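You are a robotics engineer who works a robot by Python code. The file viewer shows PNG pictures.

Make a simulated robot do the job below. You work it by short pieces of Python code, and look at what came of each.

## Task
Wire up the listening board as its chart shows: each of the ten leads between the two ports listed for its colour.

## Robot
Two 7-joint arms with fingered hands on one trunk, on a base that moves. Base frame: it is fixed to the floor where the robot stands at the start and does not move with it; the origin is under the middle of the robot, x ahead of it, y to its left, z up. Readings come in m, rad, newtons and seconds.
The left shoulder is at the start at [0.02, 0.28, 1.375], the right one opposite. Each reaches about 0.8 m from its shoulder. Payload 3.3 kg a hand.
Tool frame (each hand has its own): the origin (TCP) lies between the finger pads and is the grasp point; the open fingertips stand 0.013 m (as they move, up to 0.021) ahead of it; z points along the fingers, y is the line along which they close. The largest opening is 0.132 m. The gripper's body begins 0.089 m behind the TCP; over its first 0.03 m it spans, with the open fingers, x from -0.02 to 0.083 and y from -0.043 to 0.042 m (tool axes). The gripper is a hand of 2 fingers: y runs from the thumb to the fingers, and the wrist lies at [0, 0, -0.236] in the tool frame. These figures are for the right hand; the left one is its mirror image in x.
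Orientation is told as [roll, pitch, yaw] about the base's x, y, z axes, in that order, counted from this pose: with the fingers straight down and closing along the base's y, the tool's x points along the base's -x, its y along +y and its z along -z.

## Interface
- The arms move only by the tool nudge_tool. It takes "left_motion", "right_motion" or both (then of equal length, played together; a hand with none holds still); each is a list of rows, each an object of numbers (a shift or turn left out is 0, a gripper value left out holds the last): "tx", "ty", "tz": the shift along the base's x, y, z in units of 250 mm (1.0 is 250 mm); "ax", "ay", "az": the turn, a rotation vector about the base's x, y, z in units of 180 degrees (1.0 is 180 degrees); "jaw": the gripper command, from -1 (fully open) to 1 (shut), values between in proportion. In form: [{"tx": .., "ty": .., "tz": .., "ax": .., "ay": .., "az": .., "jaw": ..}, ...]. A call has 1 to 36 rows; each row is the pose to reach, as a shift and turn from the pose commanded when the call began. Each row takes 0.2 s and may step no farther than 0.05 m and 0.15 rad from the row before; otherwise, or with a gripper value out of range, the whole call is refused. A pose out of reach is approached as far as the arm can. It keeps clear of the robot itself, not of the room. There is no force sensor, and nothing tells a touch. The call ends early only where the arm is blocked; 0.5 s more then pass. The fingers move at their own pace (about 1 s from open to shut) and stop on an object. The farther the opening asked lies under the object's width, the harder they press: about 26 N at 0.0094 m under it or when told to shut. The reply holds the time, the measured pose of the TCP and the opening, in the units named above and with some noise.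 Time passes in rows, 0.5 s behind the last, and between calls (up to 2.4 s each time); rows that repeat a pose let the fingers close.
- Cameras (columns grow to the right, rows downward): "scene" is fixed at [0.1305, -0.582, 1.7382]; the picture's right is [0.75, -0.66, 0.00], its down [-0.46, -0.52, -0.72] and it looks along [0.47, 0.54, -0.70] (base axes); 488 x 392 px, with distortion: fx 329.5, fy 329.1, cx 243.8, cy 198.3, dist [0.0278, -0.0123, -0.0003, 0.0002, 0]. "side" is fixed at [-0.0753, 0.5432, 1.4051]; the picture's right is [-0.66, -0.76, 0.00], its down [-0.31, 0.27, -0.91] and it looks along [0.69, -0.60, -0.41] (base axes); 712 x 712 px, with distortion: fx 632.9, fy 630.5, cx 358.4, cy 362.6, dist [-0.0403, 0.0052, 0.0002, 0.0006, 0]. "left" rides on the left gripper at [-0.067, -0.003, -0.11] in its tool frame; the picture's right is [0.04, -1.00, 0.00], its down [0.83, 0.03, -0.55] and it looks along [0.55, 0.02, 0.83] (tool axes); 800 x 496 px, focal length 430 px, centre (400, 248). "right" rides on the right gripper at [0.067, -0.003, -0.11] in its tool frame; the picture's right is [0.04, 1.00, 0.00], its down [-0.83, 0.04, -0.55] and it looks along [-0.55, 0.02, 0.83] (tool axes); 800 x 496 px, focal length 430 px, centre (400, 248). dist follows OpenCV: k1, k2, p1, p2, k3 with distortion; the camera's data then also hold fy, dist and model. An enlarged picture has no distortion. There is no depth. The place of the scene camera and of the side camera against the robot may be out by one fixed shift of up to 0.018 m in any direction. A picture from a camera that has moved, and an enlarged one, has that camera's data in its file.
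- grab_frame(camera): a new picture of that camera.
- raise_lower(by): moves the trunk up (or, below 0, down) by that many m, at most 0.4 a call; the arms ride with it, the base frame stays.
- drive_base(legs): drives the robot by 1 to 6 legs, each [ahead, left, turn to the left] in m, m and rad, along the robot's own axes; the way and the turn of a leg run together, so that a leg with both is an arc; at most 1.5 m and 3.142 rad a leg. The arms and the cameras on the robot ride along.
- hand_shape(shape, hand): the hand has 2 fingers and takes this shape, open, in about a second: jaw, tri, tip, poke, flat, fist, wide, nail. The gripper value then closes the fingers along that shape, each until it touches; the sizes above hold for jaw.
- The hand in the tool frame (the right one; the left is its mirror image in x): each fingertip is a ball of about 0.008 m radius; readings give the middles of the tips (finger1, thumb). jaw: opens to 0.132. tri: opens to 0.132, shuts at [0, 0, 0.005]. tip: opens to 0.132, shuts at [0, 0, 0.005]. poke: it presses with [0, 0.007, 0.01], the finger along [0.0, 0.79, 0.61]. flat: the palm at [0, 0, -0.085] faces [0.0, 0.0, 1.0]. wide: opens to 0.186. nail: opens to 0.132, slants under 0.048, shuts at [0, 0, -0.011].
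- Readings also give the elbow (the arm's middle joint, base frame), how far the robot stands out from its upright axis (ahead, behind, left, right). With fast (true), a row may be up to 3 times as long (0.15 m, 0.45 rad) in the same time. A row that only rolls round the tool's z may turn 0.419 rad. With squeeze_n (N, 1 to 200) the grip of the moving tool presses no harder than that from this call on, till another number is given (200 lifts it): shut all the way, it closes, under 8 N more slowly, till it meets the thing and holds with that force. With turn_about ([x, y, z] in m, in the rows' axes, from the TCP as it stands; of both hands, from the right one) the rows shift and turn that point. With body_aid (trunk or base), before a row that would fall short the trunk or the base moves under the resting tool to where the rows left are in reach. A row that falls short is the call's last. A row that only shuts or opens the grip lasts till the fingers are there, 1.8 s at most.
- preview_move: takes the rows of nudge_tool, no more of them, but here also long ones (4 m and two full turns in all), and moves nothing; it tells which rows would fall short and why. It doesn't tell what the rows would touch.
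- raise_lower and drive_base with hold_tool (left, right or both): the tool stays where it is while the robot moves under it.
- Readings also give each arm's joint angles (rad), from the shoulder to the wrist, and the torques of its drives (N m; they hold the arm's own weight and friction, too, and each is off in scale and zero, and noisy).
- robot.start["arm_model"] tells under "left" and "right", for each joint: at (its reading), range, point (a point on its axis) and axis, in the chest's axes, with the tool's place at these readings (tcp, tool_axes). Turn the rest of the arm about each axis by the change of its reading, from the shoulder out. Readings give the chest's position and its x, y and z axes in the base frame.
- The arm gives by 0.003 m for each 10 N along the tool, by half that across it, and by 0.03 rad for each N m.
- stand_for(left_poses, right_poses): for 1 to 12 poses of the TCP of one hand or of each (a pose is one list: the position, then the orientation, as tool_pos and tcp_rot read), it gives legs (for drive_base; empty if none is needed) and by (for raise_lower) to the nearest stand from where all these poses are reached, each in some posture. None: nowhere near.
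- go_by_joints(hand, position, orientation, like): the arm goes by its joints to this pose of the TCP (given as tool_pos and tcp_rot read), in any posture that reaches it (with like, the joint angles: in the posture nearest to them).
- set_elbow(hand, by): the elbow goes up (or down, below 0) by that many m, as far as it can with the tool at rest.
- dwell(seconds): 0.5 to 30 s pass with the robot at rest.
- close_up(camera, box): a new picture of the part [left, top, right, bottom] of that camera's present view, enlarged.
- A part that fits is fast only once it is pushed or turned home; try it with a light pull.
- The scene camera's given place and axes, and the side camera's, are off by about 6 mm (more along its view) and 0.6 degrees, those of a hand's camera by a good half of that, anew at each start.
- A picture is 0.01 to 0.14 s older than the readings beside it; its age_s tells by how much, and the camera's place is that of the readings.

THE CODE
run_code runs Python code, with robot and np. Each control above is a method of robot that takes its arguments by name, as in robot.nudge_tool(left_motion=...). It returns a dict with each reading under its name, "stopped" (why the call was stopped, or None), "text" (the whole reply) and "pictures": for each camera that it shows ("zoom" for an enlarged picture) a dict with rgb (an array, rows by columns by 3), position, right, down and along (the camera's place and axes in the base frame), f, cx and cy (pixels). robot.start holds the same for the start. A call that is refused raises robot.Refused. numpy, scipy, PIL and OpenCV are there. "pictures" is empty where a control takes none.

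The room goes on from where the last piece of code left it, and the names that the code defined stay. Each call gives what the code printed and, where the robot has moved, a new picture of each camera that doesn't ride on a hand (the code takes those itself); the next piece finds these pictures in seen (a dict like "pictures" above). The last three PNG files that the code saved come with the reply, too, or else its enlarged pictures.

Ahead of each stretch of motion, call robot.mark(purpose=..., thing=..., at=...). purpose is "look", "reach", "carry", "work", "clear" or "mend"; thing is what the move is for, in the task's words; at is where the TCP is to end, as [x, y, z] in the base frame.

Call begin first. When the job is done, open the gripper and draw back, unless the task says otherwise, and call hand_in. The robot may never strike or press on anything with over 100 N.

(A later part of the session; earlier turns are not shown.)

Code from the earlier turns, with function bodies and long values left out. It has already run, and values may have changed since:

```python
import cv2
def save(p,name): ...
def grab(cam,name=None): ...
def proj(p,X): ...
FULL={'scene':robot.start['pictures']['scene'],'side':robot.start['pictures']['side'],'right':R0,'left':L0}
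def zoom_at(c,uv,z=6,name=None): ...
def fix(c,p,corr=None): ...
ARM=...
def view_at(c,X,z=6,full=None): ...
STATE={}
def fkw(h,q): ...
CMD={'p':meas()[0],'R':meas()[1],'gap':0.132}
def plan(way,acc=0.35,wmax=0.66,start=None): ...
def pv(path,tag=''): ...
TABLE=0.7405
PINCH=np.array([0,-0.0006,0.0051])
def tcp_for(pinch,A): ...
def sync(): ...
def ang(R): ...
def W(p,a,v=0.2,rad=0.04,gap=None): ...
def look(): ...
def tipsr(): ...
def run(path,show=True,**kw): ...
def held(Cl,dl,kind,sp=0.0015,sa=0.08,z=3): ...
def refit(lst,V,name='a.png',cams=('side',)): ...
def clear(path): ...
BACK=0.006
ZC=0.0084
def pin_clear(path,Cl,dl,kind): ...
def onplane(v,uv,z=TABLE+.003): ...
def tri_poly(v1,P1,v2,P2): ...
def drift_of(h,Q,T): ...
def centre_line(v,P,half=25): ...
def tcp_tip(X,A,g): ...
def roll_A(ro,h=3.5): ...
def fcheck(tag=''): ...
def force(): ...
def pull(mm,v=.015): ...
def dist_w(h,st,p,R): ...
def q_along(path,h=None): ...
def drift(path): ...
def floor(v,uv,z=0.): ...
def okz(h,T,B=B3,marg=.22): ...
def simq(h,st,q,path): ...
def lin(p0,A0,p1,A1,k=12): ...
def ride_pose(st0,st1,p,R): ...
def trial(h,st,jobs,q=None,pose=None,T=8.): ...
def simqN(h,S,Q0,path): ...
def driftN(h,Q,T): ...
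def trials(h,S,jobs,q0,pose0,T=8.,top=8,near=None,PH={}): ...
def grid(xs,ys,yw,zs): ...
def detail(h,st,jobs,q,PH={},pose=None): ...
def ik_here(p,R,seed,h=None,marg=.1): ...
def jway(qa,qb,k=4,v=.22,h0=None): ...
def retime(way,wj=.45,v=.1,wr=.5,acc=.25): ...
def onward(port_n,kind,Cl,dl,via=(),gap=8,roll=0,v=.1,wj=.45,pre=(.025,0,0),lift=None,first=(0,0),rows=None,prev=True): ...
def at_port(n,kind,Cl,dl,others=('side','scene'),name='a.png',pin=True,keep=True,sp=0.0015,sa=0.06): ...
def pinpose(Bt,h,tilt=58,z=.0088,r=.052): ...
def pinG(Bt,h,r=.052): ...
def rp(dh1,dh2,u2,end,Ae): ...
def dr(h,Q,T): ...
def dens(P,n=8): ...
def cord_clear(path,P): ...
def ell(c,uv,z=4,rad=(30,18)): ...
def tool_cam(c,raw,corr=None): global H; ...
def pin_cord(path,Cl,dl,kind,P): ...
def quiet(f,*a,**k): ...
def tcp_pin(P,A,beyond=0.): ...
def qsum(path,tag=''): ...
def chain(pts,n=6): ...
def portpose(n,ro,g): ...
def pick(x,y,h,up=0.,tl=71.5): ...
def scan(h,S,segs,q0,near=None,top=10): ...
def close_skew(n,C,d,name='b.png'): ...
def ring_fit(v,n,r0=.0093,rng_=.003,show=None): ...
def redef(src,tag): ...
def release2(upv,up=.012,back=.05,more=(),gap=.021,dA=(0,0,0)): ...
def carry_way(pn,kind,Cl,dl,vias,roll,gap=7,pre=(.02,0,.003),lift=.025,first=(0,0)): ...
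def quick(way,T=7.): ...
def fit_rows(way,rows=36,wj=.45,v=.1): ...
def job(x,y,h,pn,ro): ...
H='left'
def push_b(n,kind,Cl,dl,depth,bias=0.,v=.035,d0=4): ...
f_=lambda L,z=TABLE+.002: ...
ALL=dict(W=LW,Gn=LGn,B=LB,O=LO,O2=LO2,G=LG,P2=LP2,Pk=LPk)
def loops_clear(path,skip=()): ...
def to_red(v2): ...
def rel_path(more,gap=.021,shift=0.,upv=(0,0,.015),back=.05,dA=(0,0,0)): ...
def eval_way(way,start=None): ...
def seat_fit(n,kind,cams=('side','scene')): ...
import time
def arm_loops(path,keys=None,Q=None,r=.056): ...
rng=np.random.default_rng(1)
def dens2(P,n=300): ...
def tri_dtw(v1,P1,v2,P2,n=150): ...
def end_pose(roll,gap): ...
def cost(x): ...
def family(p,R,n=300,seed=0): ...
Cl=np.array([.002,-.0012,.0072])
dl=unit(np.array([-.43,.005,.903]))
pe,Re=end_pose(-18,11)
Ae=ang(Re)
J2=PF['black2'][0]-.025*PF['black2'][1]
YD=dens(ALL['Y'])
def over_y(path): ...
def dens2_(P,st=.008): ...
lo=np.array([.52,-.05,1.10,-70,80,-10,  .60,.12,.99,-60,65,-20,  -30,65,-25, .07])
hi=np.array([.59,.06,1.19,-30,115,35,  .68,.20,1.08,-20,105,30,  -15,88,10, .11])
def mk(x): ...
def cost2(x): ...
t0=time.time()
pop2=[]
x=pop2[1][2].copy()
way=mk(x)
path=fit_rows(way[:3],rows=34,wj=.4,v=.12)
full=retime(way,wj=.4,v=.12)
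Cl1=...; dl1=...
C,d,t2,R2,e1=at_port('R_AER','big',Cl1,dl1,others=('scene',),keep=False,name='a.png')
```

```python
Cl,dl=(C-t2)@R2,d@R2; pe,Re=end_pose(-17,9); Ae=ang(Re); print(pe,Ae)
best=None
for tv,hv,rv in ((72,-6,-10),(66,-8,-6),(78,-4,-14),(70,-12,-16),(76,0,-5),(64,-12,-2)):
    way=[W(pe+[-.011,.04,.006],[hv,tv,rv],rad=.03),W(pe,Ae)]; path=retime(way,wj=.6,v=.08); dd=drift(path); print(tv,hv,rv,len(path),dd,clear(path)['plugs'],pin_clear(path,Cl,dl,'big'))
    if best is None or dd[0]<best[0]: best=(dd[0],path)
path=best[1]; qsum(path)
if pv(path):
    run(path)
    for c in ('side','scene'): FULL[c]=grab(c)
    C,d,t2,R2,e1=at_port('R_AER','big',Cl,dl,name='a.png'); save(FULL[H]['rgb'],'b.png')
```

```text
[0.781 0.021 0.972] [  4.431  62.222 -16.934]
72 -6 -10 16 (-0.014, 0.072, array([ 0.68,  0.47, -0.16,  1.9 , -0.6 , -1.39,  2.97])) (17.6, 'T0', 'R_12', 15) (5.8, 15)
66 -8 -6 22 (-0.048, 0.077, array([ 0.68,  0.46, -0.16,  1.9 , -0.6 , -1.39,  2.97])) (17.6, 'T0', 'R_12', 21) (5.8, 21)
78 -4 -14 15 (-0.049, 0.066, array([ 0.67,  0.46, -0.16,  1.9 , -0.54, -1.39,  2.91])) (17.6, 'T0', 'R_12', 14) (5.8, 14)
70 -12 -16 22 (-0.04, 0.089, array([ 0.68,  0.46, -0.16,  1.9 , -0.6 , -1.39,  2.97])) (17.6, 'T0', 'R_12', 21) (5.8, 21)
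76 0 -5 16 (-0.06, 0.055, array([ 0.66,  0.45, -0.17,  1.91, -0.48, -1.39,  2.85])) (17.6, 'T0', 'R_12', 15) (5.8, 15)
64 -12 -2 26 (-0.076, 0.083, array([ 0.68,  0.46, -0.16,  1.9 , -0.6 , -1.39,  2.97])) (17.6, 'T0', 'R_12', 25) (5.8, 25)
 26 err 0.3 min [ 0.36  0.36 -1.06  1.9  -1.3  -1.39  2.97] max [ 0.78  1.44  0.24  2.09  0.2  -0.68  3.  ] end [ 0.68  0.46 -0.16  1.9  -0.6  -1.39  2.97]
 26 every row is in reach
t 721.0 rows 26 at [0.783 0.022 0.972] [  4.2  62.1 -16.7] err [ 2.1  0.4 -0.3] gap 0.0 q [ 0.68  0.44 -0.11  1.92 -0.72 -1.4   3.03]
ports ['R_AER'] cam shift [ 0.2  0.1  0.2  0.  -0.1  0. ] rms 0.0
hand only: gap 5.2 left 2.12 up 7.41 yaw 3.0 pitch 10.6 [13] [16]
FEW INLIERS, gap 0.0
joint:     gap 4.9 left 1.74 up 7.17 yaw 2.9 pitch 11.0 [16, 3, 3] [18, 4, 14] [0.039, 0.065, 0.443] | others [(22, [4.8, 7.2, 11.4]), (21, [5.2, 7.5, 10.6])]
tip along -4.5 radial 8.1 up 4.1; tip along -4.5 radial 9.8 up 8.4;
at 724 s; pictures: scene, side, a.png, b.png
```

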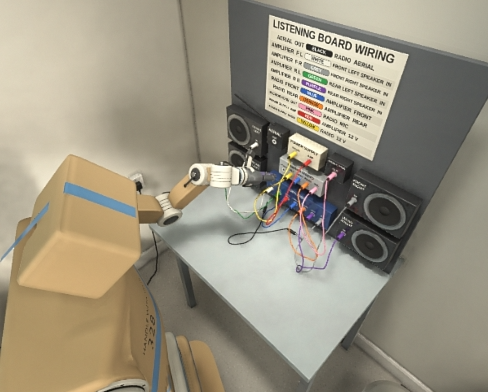

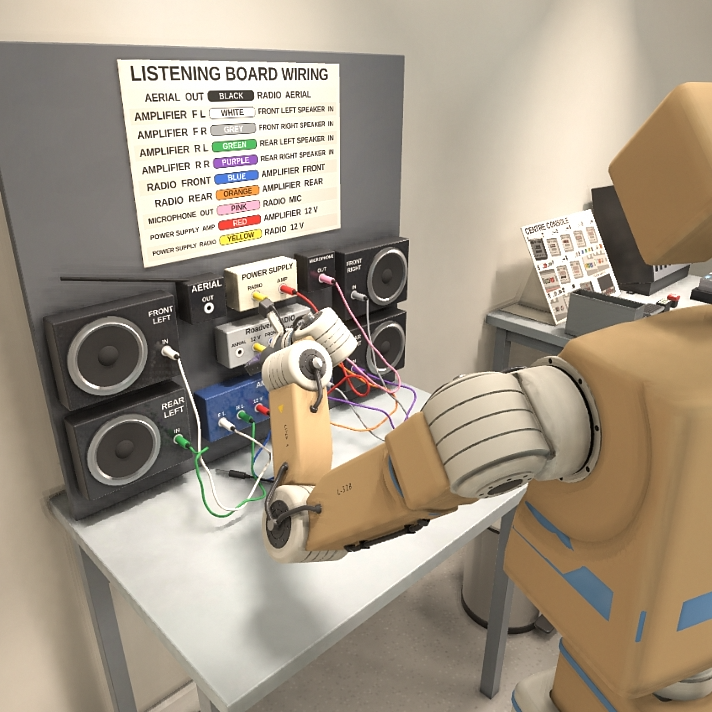

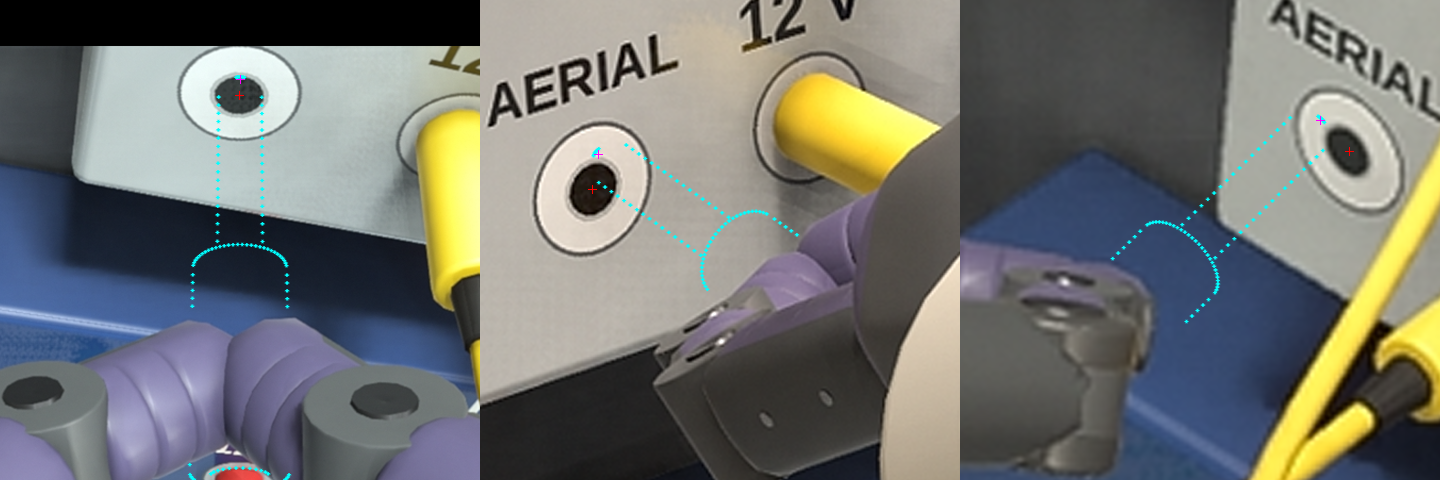

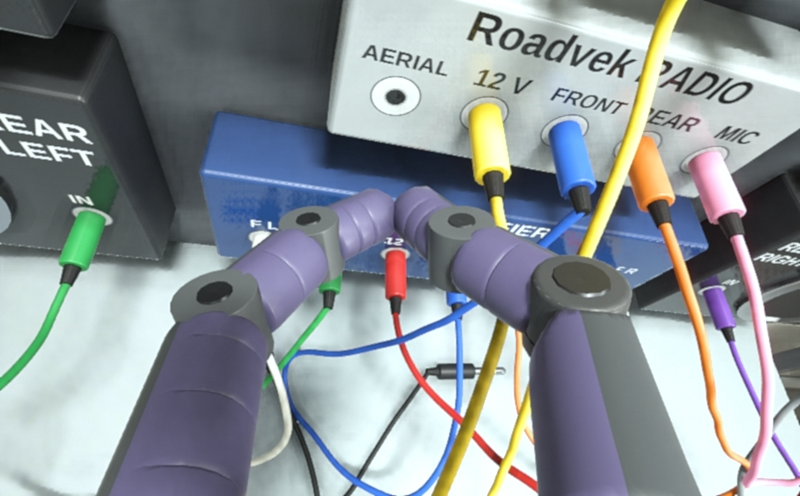

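```python
for c in ('side','scene'): FULL[c]=grab(c)
va=view_at('side',np.array([.74,.08,.77]),4); save(va['rgb'],'a.png')
vb=view_at('scene',np.array([.70,-.0,.76]),3.5); save(cv2.resize(vb['rgb'],None,fx=2.5,fy=2.5,interpolation=cv2.INTER_CUBIC),'b.png')
p,t,R=look(); vh=fix(H,zoom_at(H,(400,400),2.6)); save(vh['rgb'],'c.png')
```

```text
at 728 s; pictures: a.png, b.png, c.png
```

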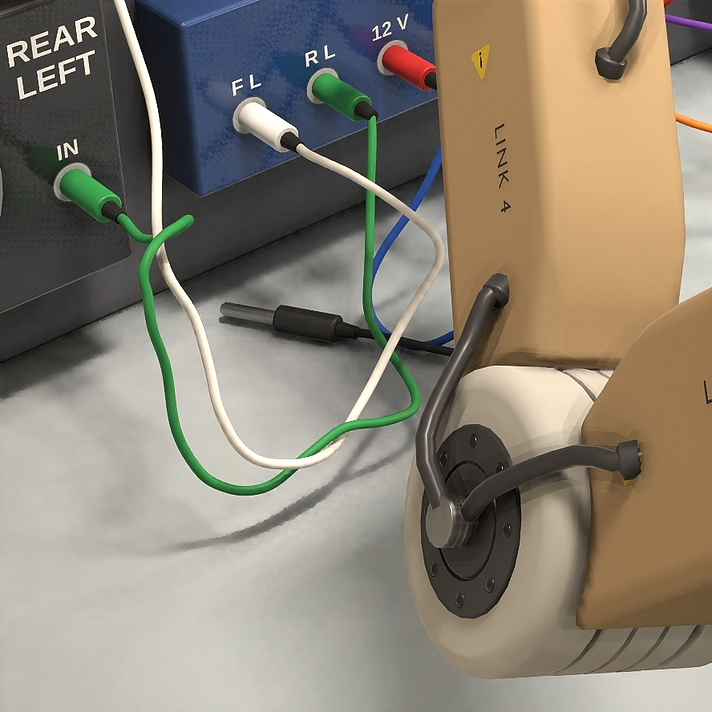

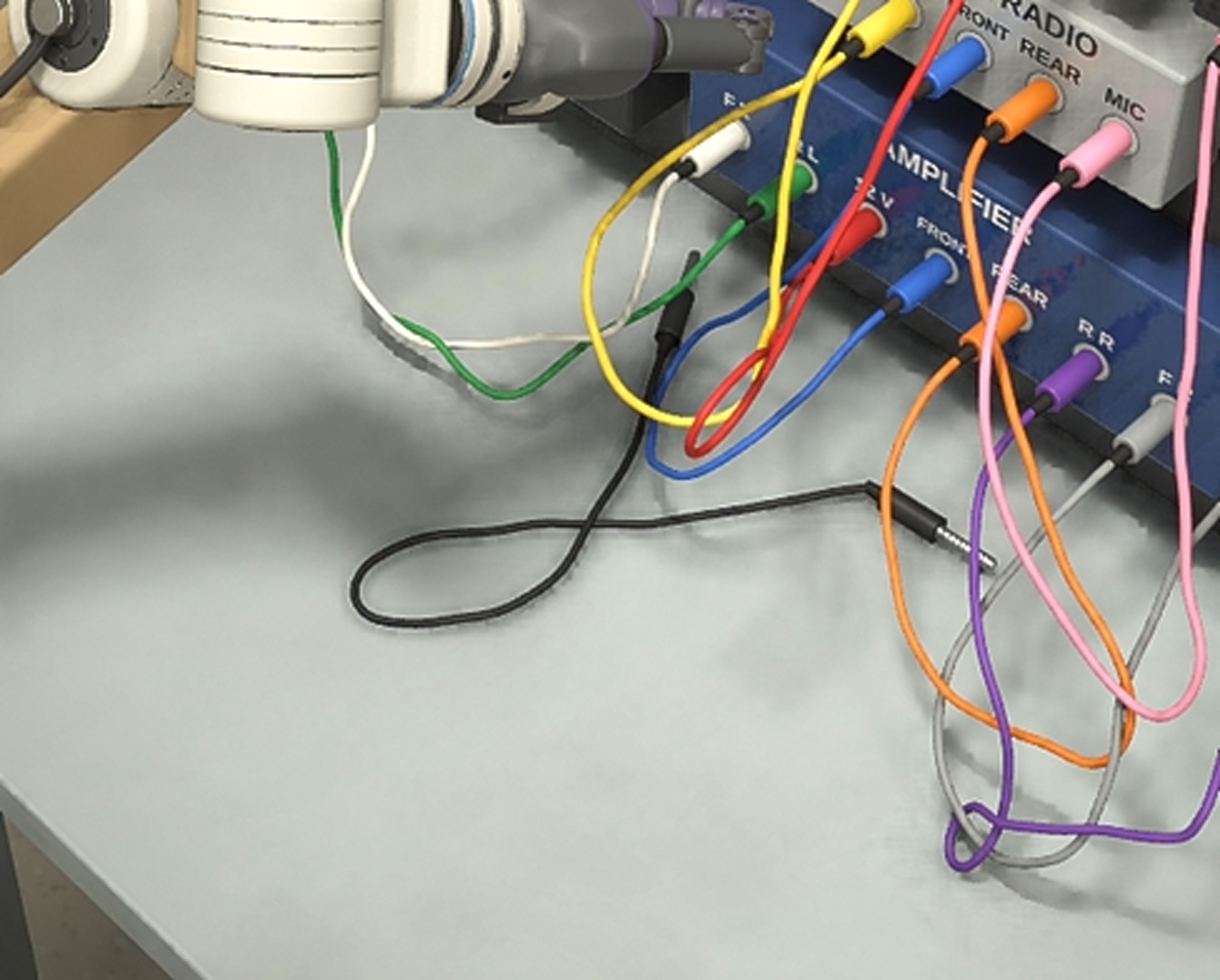

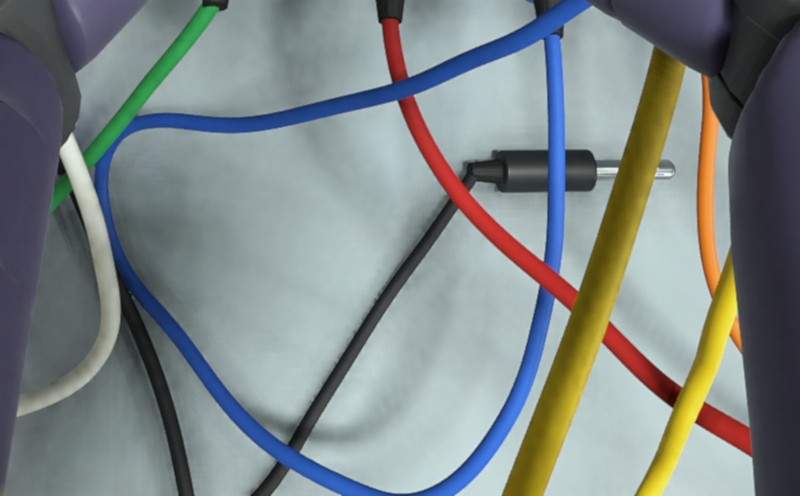

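```python
vb=view_at('scene',np.array([.61,-.02,.745]),6); save(cv2.resize(vb['rgb'],None,fx=2.5,fy=2.5,interpolation=cv2.INTER_CUBIC),'b.png')
VB35=view_at('scene',np.array([.70,-.0,.76]),3.5)
tr=np.array([(668,345),(655,385),(640,430),(615,480),(592,522),(570,565),(540,595),(490,615),(430,624),(385,622),(360,607),(356,588),(375,560),(420,538),(480,531),(550,522),(592,523),(650,524),(730,511),(800,498),(868,486)])/2.5
Pb=np.array([onplane(VB35,q,TABLE+.002) for q in tr]); print(Pb.round(3)); print(np.cumsum(np.linalg.norm(np.diff(Pb,axis=0),axis=1)).round(3))
refit([('black1',(676/2.5,312/2.5),(695/2.5,254/2.5)),('black2',(912/2.5,514/2.5),(996/2.5,564/2.5))],VB35,cams=('scene',),name='a.png')
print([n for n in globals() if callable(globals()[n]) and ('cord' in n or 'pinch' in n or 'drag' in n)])
```

```text
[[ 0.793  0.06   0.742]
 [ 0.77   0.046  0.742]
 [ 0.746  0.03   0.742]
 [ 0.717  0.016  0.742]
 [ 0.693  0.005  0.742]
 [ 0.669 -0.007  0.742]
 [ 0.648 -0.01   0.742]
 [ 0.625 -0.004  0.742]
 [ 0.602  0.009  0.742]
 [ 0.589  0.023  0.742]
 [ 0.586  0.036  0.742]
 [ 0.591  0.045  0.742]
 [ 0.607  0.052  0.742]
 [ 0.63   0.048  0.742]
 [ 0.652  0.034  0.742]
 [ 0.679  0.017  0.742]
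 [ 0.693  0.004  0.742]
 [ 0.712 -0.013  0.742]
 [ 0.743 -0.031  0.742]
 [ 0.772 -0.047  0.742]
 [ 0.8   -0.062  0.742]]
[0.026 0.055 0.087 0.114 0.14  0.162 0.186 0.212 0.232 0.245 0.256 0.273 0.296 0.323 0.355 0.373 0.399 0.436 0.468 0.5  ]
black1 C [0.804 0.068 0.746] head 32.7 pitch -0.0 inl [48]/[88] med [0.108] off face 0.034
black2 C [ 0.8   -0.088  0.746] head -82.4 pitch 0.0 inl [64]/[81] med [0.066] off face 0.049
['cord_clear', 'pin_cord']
at 732 s; pictures: b.png, a.png
```

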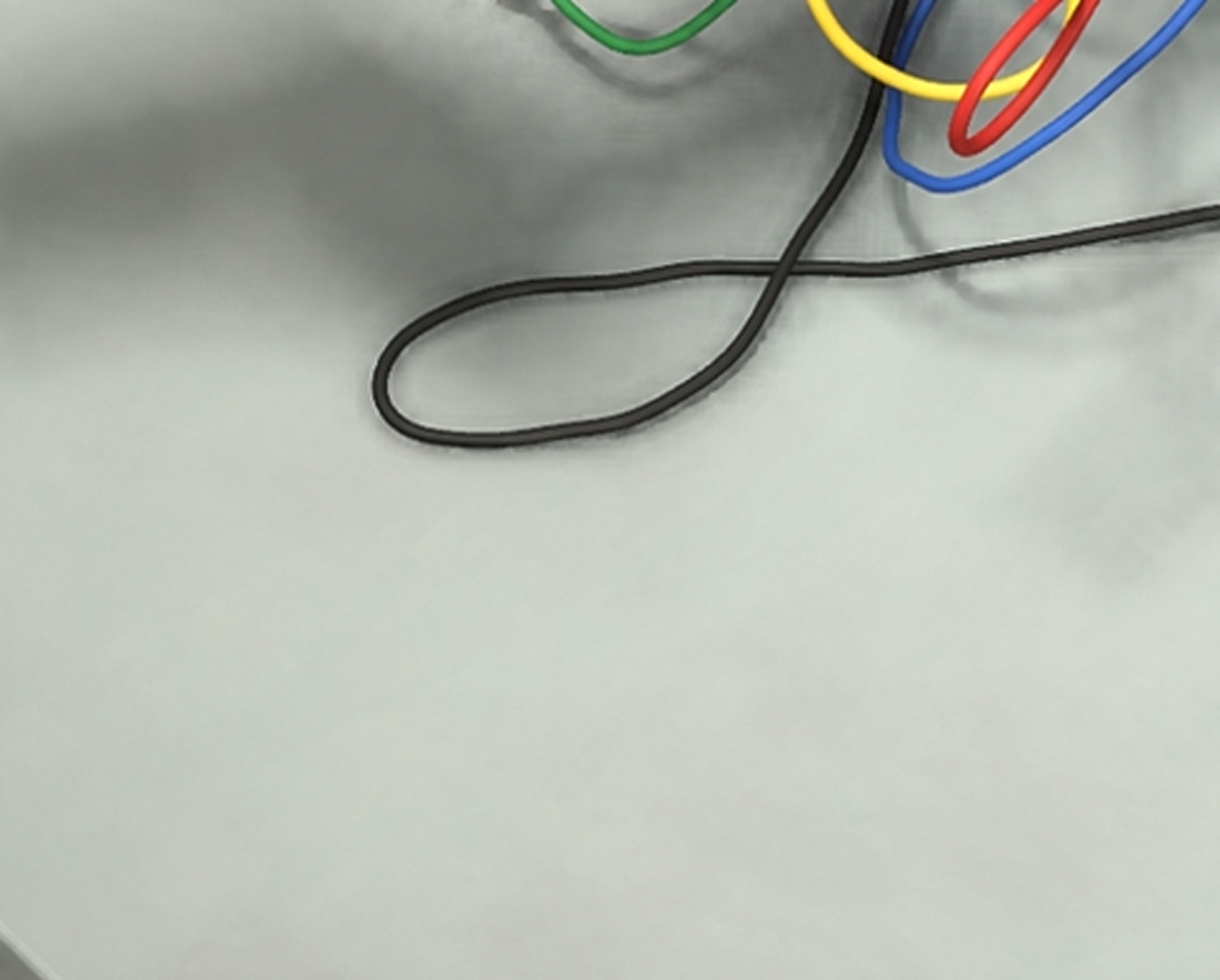

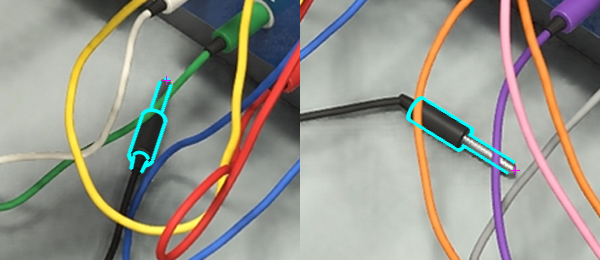

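```python
t,R=sync(); A0=ang(R); CMD['gap']=0.0
lo=np.array([.66,.05,.98,-30,62,-20,  .56,.05,.90,-60,55,-15, -65,55]); hi=np.array([.73,.12,1.04,-5,90,10,  .60,.13,.98,-30,85,15, -45,70])
def mk(x):
    A=[x[12],x[13],0]
    return [W(x[0:3],x[3:6],rad=.06,gap=.018),W(x[6:9],x[9:12],rad=.06,gap=.018),W(tcp_for([.588,.062,.80],A),A,gap=.018)]
def cost(x):
    way=mk(x); path=plan([dict(w,v=.15) for w in way],acc=5); Q=q_along(path); lo_,hi_=ARM[H]['rng'].T
    e=max(np.linalg.norm(fkw(H,q)[0]-y[0]) for q,y in zip(Q[1::2],path[::2])); m=np.minimum(Q-lo_,hi_-Q)[3:,:6].min(); tr=np.linalg.norm(np.diff(Q,axis=0)*[1,1,1,1,.7,.8,.3],axis=1).sum()
    cw=min(cord_clear(path[::2],ALL[k])[0] for k in ('W','Gn','R')); s6=np.abs(Q[:,5]).max()
    c=tr+e*500+max(0,.15-m)*10+max(0,20-cw)*.2+max(0,s6-1.42)*8
    return c,(round(tr,2),round(e*1000,1),round(m,2),round(s6,2),cw,len(path),Q[-1].round(2))
def opt(cost,lo,hi,T=30,x0=None):
    t0=time.time(); pop=[] if x0 is None else [(*cost(x0),x0)]
    while time.time()-t0<T*.35: x=lo+rng.random(len(lo))*(hi-lo); pop.append((*cost(x),x))
    pop.sort(key=lambda z:z[0])
    while time.time()-t0<T:
        x=np.clip(pop[rng.integers(min(3,len(pop)))][2]+rng.normal(size=len(lo))*(hi-lo)*.15*(rng.random(len(lo))<.5),lo,hi); pop.append((*cost(x),x)); pop.sort(key=lambda z:z[0])
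    print(len(pop))
    for z in pop[:2]: print(round(z[0],2),z[1],z[2].round(2))
    return pop[0][2]
xb=opt(cost,lo,hi,35)
```

```text
300
1.92 (np.float64(1.89), np.float64(0.1), np.float64(0.25), np.float64(1.4), 55.9, 15, array([-0.3 ,  0.56,  0.51,  2.1 , -1.01, -0.21,  2.35])) [  0.72   0.09   0.99 -26.25  79.49  -1.02   0.6    0.05   0.92 -49.34  74.92   5.01 -48.53  62.04]
1.94 (np.float64(1.91), np.float64(0.1), np.float64(0.22), np.float64(1.4), 64.8, 15, array([-0.34,  0.53,  0.5 ,  2.13, -0.95, -0.25,  2.34])) [  0.72   0.07   0.98 -30.    79.75  -1.56   0.6    0.05   0.91 -42.18  80.17   6.85 -45.64  62.98]
at 734 s; pictures: none, as the robot has not moved
```

```python
lo=np.array([.68,.05,1.02,-35,62,-20,  .56,.03,.98,-60,55,-15, -65,55]); hi=np.array([.73,.12,1.06,-5,90,15,  .59,.13,1.03,-30,90,20, -45,70])
xb=opt(cost,lo,hi,25); way=mk(xb); path=fit_rows(way,rows=26,wj=.6,v=.14); qsum(path); print(clear(path),loops_clear(path),arm_loops(path))
if pv(path):
    robot.mark(purpose='mend',thing='black lead, to draw it out by its cord',at=[.607,.052,.748]); run(path)
    for c in ('side','scene'): FULL[c]=grab(c)
    p,t,R=look(); save(p['rgb'],'a.png')
    vb=view_at('scene',np.array([.61,-.02,.745]),6); va=view_at('side',np.array([.63,.03,.76]),5); save(np.hstack([va['rgb'],cv2.resize(vb['rgb'],(886,712))]),'b.png')
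```

```text
140
2.26 (np.float64(2.21), np.float64(0.1), np.float64(0.16), np.float64(1.4), 64.3, 19, array([-0.32,  0.61,  0.47,  2.13, -0.96, -0.25,  2.4 ])) [  0.73   0.06   1.04 -23.98  83.95   1.75   0.59   0.03   1.   -54.73  79.14  -2.72 -47.35  60.56]
2.29 (np.float64(2.25), np.float64(0.1), np.float64(0.19), np.float64(1.4), 65.4, 18, array([-0.25,  0.55,  0.55,  2.05, -1.11, -0.16,  2.31])) [  0.72   0.06   1.04 -26.05  84.54  -4.32   0.59   0.05   1.   -54.73  77.65  -1.76 -51.74  62.2 ]
 25 err 0.3 min [-0.32  0.44 -0.11  1.92 -1.02 -1.4   2.4 ] max [ 0.68  0.8   0.66  2.35 -0.7  -0.04  3.03] end [-0.32  0.6   0.48  2.13 -0.98 -0.25  2.4 ]
{'board': (50.4, 'F0', 0), 'table': (52.2, 'T0', 24), 'plugs': (22.5, 'T0', 'R_12', 0)} {'Y': (-8.9, 'T1', 3)} {'Y': (29.9, 8, 1)}
 25 every row is in reach
t 742.2 rows 25 at [0.584 0.065 0.803] [-47.7  61.   -0.4] err [-1.1 -0.5  0.8] gap 0.0169 q [-0.25  0.48  0.58  2.12 -1.15 -0.27  2.36]
at 742 s; pictures: scene, side, a.png, b.png
```

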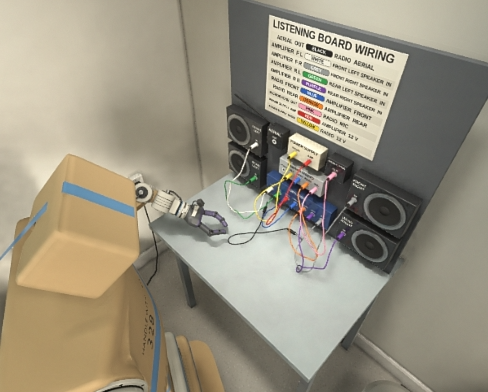

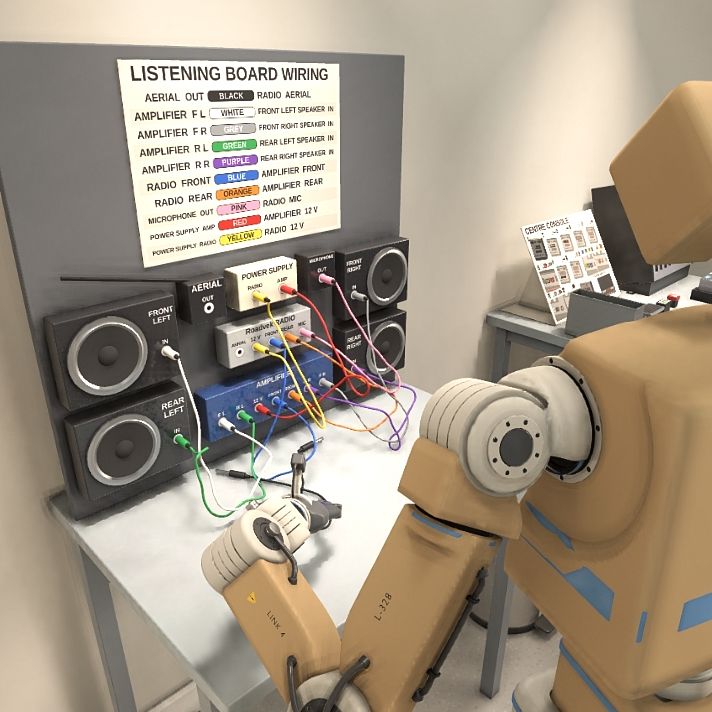

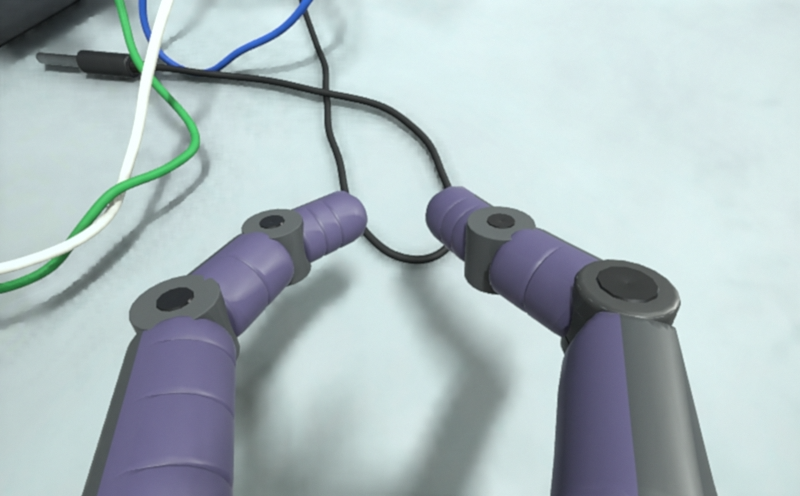

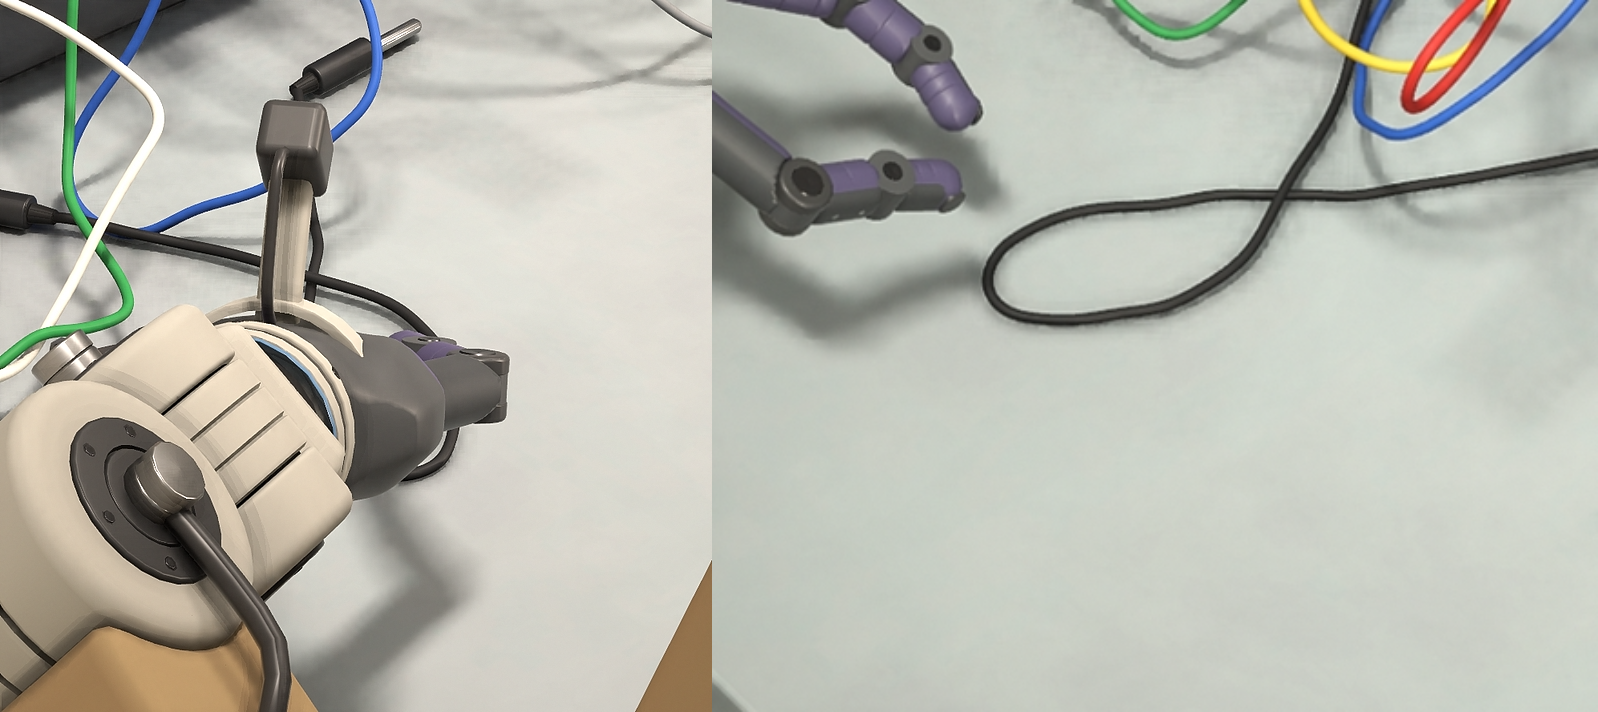

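```python
vh=fix(H,zoom_at(H,(340,150),2.0)); save(vh['rgb'],'a.png')
def ridge(v,P,n=120,w=9):
    Q=dens2(P,n); g=cv2.GaussianBlur(v['rgb'].astype(np.float32).mean(2),(0,0),1.0); 
    for it in range(3):
        T=np.gradient(Q,axis=0); T=cv2.GaussianBlur(T,(1,0),0.01,sigmaY=2); T/=np.linalg.norm(T,axis=1)[:,None]; N=np.c_[-T[:,1],T[:,0]]; s=np.arange(-w,w+.01,.25)
        U=(Q[:,None]+s[None,:,None]*N[:,None]-.5).astype(np.float32); I=cv2.remap(g,U[...,0],U[...,1],cv2.INTER_LINEAR); wt=np.clip((115-I)/25,0,1)+1e-6
        Q=Q+((wt*s).sum(1)/wt.sum(1))[:,None]*N
    return Q
ps=np.array([proj(vb,X) for X in Pb]); Qs=ridge(vb,ps[2:19],140,7); Xs=np.array([onplane(vb,q,TABLE+.00175) for q in Qs])
vfull=fix(H,FULL[H]); im=np.ascontiguousarray(vh['rgb']).copy()
for q in proj(vh,Xs): cv2.circle(im,(int(q[0]),int(q[1])),1,(255,0,0),-1)
save(cv2.resize(im,None,fx=1.6,fy=1.6),'a.png')
```

```text
at 742 s; pictures: a.png
```

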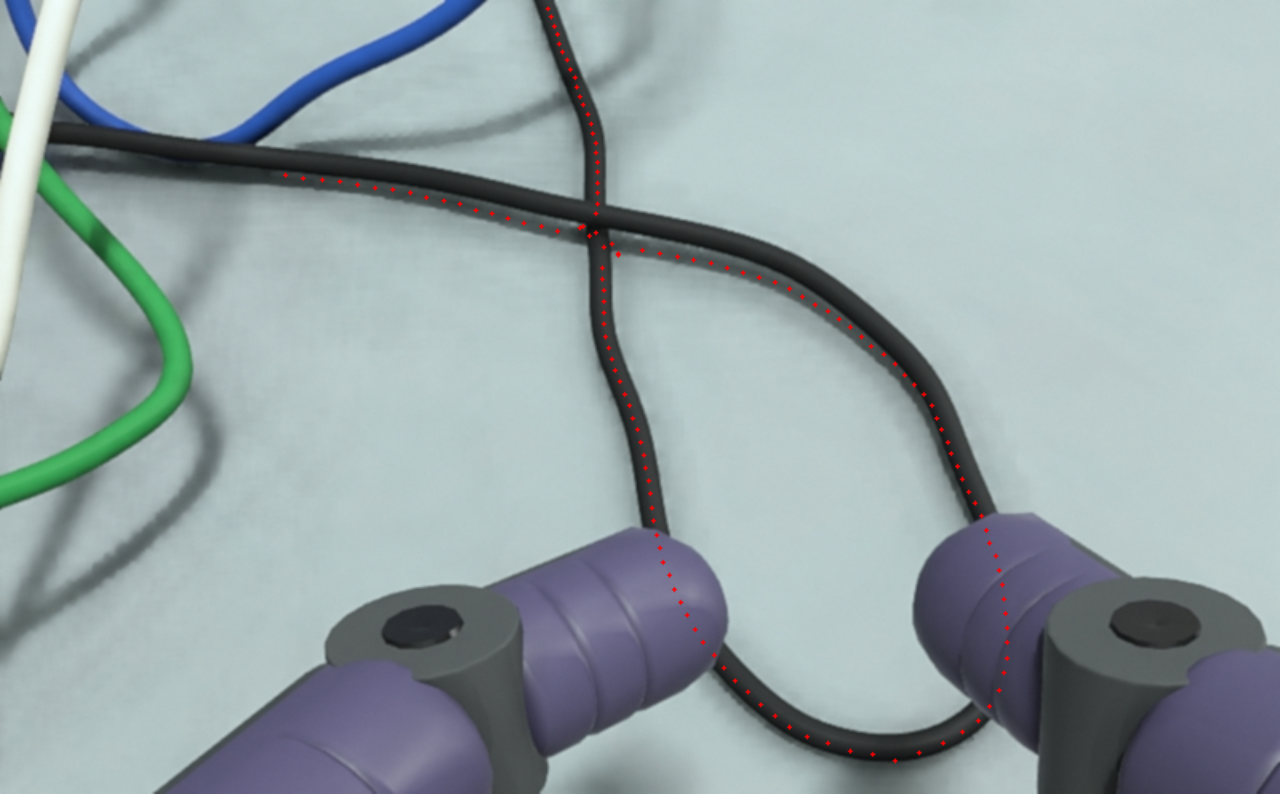

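```python
Ph=np.array([(60,132),(200,152),(300,160),(420,177),(520,200),(600,217),(700,234),(780,262),(850,308),(920,370),(960,450),(985,505)])/1.6
Qh=ridge(vh,Ph,80,8)
Ps=ridge(vb,ps[1:9],80,6)
T_=tri_poly(vb,Ps,vh,Qh[::3]); T_[:,2]-=TABLE; print((T_*1000).round(1))
Ph2=np.array([(545,5),(575,80),(597,150),(598,260),(602,330),(635,430),(655,520)])/1.6; Qh2=ridge(vh,Ph2,30,8); Ps2=ridge(vb,ps[12:20],80,6); T2=tri_poly(vb,Ps2,vh,Qh2[::3]); T2[:,2]-=TABLE; print((T2*1000).round(1))
print(PINCH,ZC,BACK)
```

```text
[[777.6  51.8   8.9  11.5]
 [772.9  47.5   7.4   5.9]
 [767.8  43.4   6.1   0.1]
 [762.3  39.3   5.1   0.1]
 [755.6  35.4   5.4   0.2]
 [750.3  31.2   4.4   0.2]
 [743.7  27.1   5.    0. ]
 [737.5  23.2   4.8   0. ]
 [730.8  19.7   4.7   0.2]
 [724.2  16.2   4.7   0. ]
 [717.2  13.2   5.    0.1]
 [709.9  10.5   5.3   0.1]
 [702.8   7.8   5.6   0. ]
 [696.2   4.7   5.8   0.1]
 [689.7   1.8   5.6   0.1]
 [682.7  -0.9   6.2   0.1]
 [676.5  -3.9   6.1   0.1]
 [670.3  -6.7   5.6   0.1]
 [663.7  -8.8   5.2   0.1]
 [656.8  -9.7   4.4   0.1]
 [649.6  -9.9   4.1   0.1]
 [642.3  -9.2   3.9   0. ]
 [635.1  -8.3   3.6   0.1]
 [628.3  -6.3   3.1   0.1]
 [621.7  -2.9   2.8   0. ]
 [615.4   1.1   2.6   0.1]
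 [609.3   4.9   2.4   0. ]]
[[745.1 -32.3   1.4   0. ]
 [731.5 -24.3   1.4   0. ]
 [718.1 -16.9   1.6   0. ]
 [707.1  -8.9   1.1   0.1]
 [694.2   2.1   4.1   0.1]
 [687.    9.1   1.4   0.1]
 [678.1  17.3   1.2   0.1]
 [667.9  23.7   1.6   0.1]
 [658.1  29.1   1.5   0. ]
 [649.5  35.4   1.4   0.1]]
[ 0.    -0.001  0.005] 0.0084 0.006
at 742 s; pictures: none, as the robot has not moved
```

```python
X0=np.array([.74,-.02,.87]); va=view_at('side',X0,4); vb4=view_at('scene',X0,4); save(va['rgb'],'a.png'); save(cv2.resize(vb4['rgb'],None,fx=2,fy=2),'b.png')
Gc=np.array([.674,-.005,TABLE+.008])
for A in ([0,70,0],[12,70,0],[22,70,0],[12,62,0],[12,55,0]):
    ph=tcp_for(Gc+[-.003,0,.015],A); way=[W(tcp_for([.62,.02,.79],[-20,A[1],0]),[-20,A[1],0],rad=.04,gap=.011),W(ph,A)]; m,tr,e,q,path=eval_way(way); Q=q_along(path)
    print(A,round(m,2),round(tr,2),round(e*1000,1),q.round(2),np.abs(Q[:,5]).max().round(2),fkw(H,q)[2][3].round(2),loops_clear(path,('Y',)),clear(path)['table'])
```

```text
[0, 70, 0] 0.03 5.28 0.1 [-0.06 -0.37  0.05  1.84  0.36 -0.37  1.16] 0.61 [0.18 0.03 0.85] {'B': (36.5, 'F0', 10)} (14.9, 'T0', 10)
[12, 70, 0] 0.03 6.35 0.1 [ 0.04 -0.37 -0.14  1.7   0.78 -0.22  1.17] 0.61 [0.2  0.02 0.85] {'B': (37.7, 'T0', 13)} (14.9, 'T0', 13)
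[22, 70, 0] 0.03 7.34 0.1 [ 0.18 -0.37 -0.26  1.49  1.09 -0.14  1.28] 0.61 [0.24 0.   0.86] {'B': (35.3, 'T0', 15)} (14.9, 'T0', 15)
[12, 62, 0] 0.03 7.02 0.4 [ 0.11 -0.37 -0.16  1.75  0.92 -0.43  1.06] 0.86 [0.22 0.01 0.85] {'B': (37.7, 'T0', 13)} (14.9, 'T0', 13)
[12, 55, 0] 0.03 7.84 0.2 [ 0.2  -0.37 -0.15  1.77  1.07 -0.59  0.93] 1.07 [0.24 0.01 0.86] {'B': (37.8, 'T0', 13)} (14.9, 'T0', 13)
at 742 s; pictures: a.png, b.png
```

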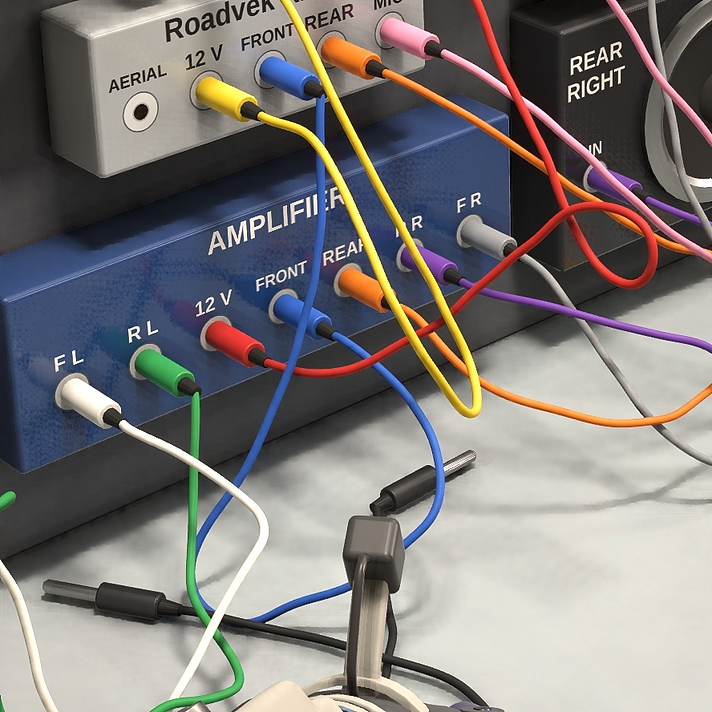

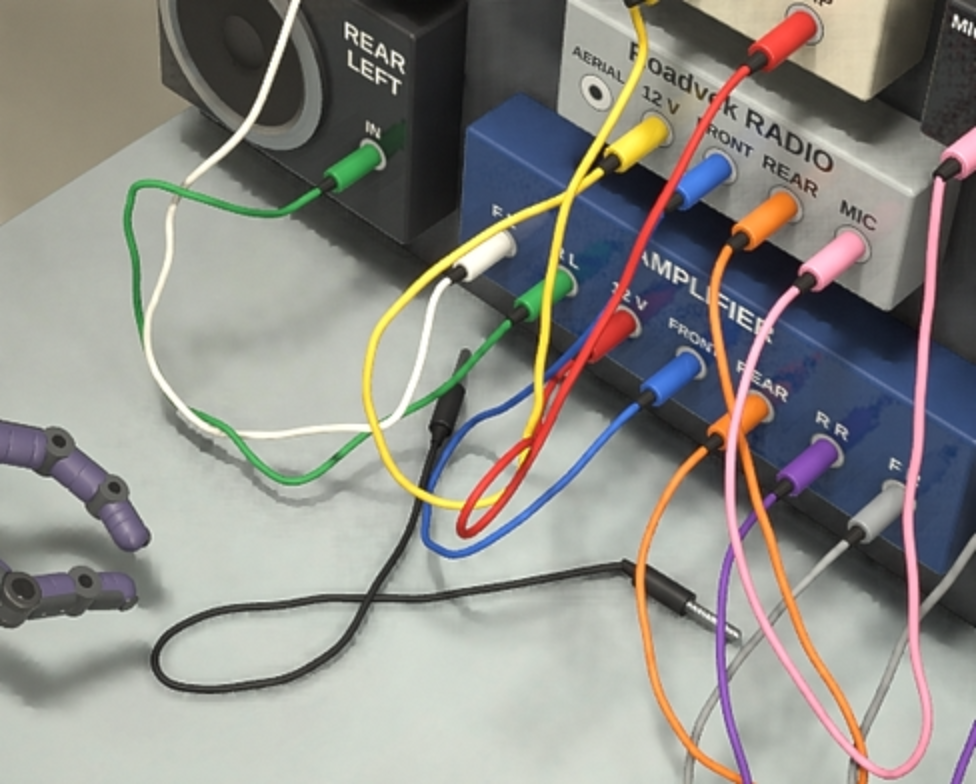

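```python
Yl=tri_dtw(va,[(285,0),(310,55),(340,120),(380,195),(415,255),(450,320),(472,365),(478,395),(472,413),(455,402),(425,365),(395,310),(360,240),(335,180),(312,138),(290,125),(258,114)],
           vb4,np.array([(636,8),(641,50),(632,90),(600,145),(568,200),(553,260),(545,330),(538,400),(528,455),(505,492),(470,506),(430,498),(395,470),(372,425),(368,370),(385,318),(425,280),(480,235),(540,208),(580,190),(604,170)])/2)
print(Yl[::12].round(3)); ALL['Y']=Yl[::4,:3]
Bl=tri_dtw(va,[(321,98),(321,180),(318,250),(305,320),(285,380),(260,440),(225,500),(200,545),(197,585),(215,612),(250,621),(290,605),(345,587),(405,545),(435,520),(441,480),(428,425),(400,385),(365,355),(332,335)],
           vb4,np.array([(672,208),(640,255),(605,315),(570,355),(530,392),(490,412),(460,432),(438,465),(428,500),(427,540),(450,554),(480,545),(530,512),(580,468),(615,428),(640,402)])/2)
print(Bl[::12].round(3)); ALL['B']=Bl[::4,:3]; print(np.array(ALL['Gn']).round(3))
Gc=np.array([.672,-.006,TABLE+.008])
for A in ([-15,70,0],[-8,70,0],[-8,62,0],[0,70,0]):
    ph=tcp_for(Gc+[-.003,0,.015],A); way=[W(tcp_for([.63,.02,.79],[-25,A[1],0]),[-25,A[1],0],rad=.04,gap=.012),W(ph,A)]; m,tr,e,q,path=eval_way(way); Q=q_along(path)
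    print(A,round(m,2),round(tr,2),round(e*1000,1),q.round(2),fkw(H,q)[2][3].round(2),loops_clear(path)); pv(path)
```

```text
[[ 0.806 -0.022  1.036  0.038]
 [ 0.802 -0.031  1.02   0.003]
 [ 0.783 -0.031  0.998  0.   ]
 [ 0.765 -0.032  0.974  0.001]
 [ 0.753 -0.039  0.948  0.001]
 [ 0.741 -0.048  0.92   0.001]
 [ 0.73  -0.056  0.892  0.001]
 [ 0.714 -0.061  0.866  0.001]
 [ 0.688 -0.044  0.857  0.   ]
 [ 0.674 -0.018  0.883  0.   ]
 [ 0.679 -0.004  0.912  0.001]
 [ 0.693  0.001  0.936  0.001]
 [ 0.722 -0.005  0.953  0.001]
 [ 0.752 -0.013  0.966  0.   ]
 [ 0.794 -0.019  0.967  0.001]]
[[ 0.811 -0.053  0.964  0.002]
 [ 0.802 -0.046  0.937  0.001]
 [ 0.796 -0.039  0.907  0.   ]
 [ 0.79  -0.026  0.872  0.001]
 [ 0.788 -0.009  0.838  0.001]
 [ 0.788  0.012  0.806  0.   ]
 [ 0.791  0.034  0.774  0.   ]
 [ 0.776  0.043  0.748  0.   ]
 [ 0.748  0.024  0.751  0.001]
 [ 0.723 -0.001  0.769  0.   ]
 [ 0.71  -0.03   0.79   0.001]
 [ 0.718 -0.047  0.811  0.001]
 [ 0.739 -0.055  0.824  0.001]
 [ 0.764 -0.057  0.833  0.001]
 [ 0.792 -0.054  0.84   0.   ]]
[[0.795 0.157 0.844]
 [0.753 0.15  0.858]
 [0.725 0.167 0.875]
 [0.699 0.181 0.892]
 [0.695 0.185 0.86 ]
 [0.695 0.18  0.81 ]
 [0.692 0.14  0.768]
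 [0.695 0.121 0.769]
 [0.693 0.094 0.768]
 [0.702 0.082 0.759]
 [0.716 0.071 0.766]
 [0.738 0.069 0.773]
 [0.76  0.06  0.783]
 [0.776 0.049 0.795]
 [0.789 0.039 0.82 ]
 [0.803 0.027 0.841]]
[-15, 70, 0] 0.07 3.8 0.1 [-0.08 -0.33  0.34  1.91 -0.22 -0.52  1.32] [0.18 0.05 0.84] {'B': (39.8, 'F0', 7)}
 8 every row is in reach
[-8, 70, 0] 0.03 4.43 0.1 [-0.09 -0.37  0.21  1.9   0.05 -0.46  1.22] [0.17 0.04 0.85] {}
 10 every row is in reach
[-8, 62, 0] 0.03 5.06 0.3 [-0.03 -0.37  0.17  1.96  0.2  -0.7   1.12] [0.19 0.03 0.85] {}
 9 every row is in reach
[0, 70, 0] 0.03 5.15 0.1 [-0.07 -0.37  0.04  1.85  0.37 -0.36  1.16] [0.18 0.03 0.85] {'B': (39.8, 'T0', 10)}
 11 every row is in reach
at 742 s; pictures: scene, side
```

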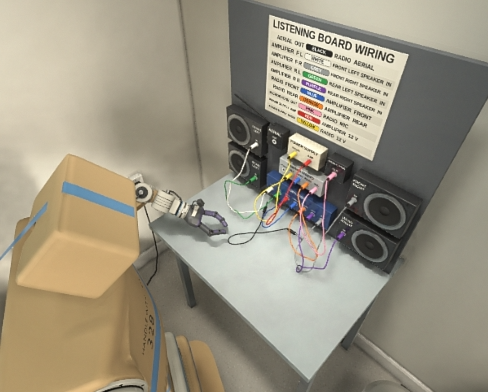

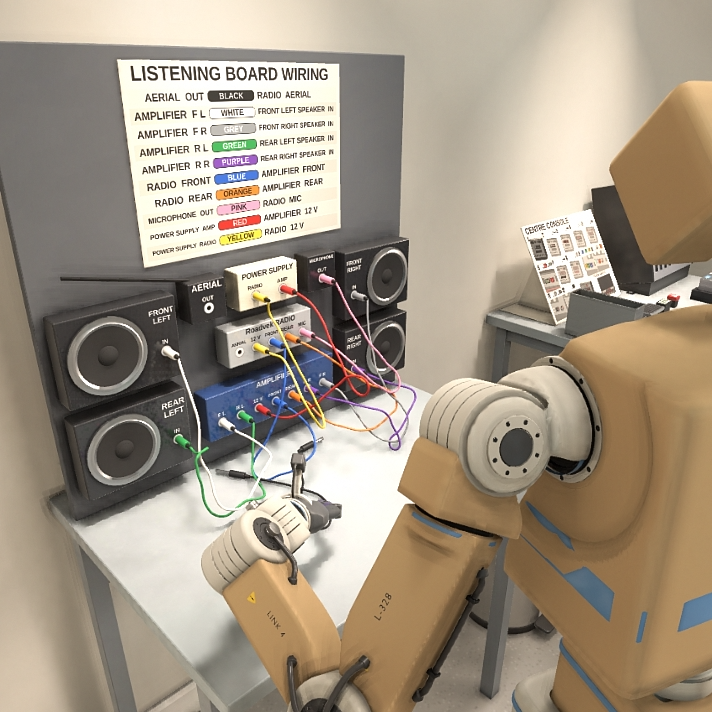

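```python
t,R=sync(); A=[-10,70,0]; Gc=np.array([.672,-.006,TABLE+.008]); ph=tcp_for(Gc+[-.002,0,.013],A)
way=[W(tcp_for([.635,.018,.785],[-25,67,0]),[-25,67,0],rad=.04,gap=.013),W(ph,A,gap=.013)]; path=fit_rows(way,rows=18,wj=.6,v=.1); qsum(path); print(clear(path),loops_clear(path))
if pv(path):
    run(path); print(STATE[H+'_elbow'])
    p,t,R=look(); vh=view_at(H,Gc,2.5); im=np.ascontiguousarray(vh['rgb']).copy(); TC=T_[:,:3]+[0,0,TABLE]
    for q in proj(vh,TC): cv2.circle(im,(int(q[0]),int(q[1])),2,(255,0,0),-1)
    save(im,'a.png'); print(t,[ (t+R@np.array(x)).round(4) for x in tipsr()])
```

```text
13 err 0.1 min [-0.25 -0.37  0.27  1.9  -1.15 -0.64  1.24] max [-0.08  0.48  0.58  2.13 -0.04 -0.27  2.36] end [-0.08 -0.37  0.27  1.9  -0.04 -0.47  1.24]
{'board': (169.2, 'F0', 12), 'table': (12.9, 'T0', 12), 'plugs': (142.3, 'F0', 'A_RL', 12)} {}
 13 every row is in reach
t 745.7 rows 13 at [ 0.665 -0.003  0.761] [-9.7 69.7  0.3] err [ 0.   1.3 -1.4] gap 0.0136 q [-0.13 -0.13  0.    1.92  0.21 -0.5   1.4 ]
[0.1855, 0.1034, 0.8286]
[ 0.665 -0.004  0.762] [array([0.672, 0.01 , 0.761]), array([ 0.667, -0.02 ,  0.761])]
at 746 s; pictures: scene, side, a.png
```

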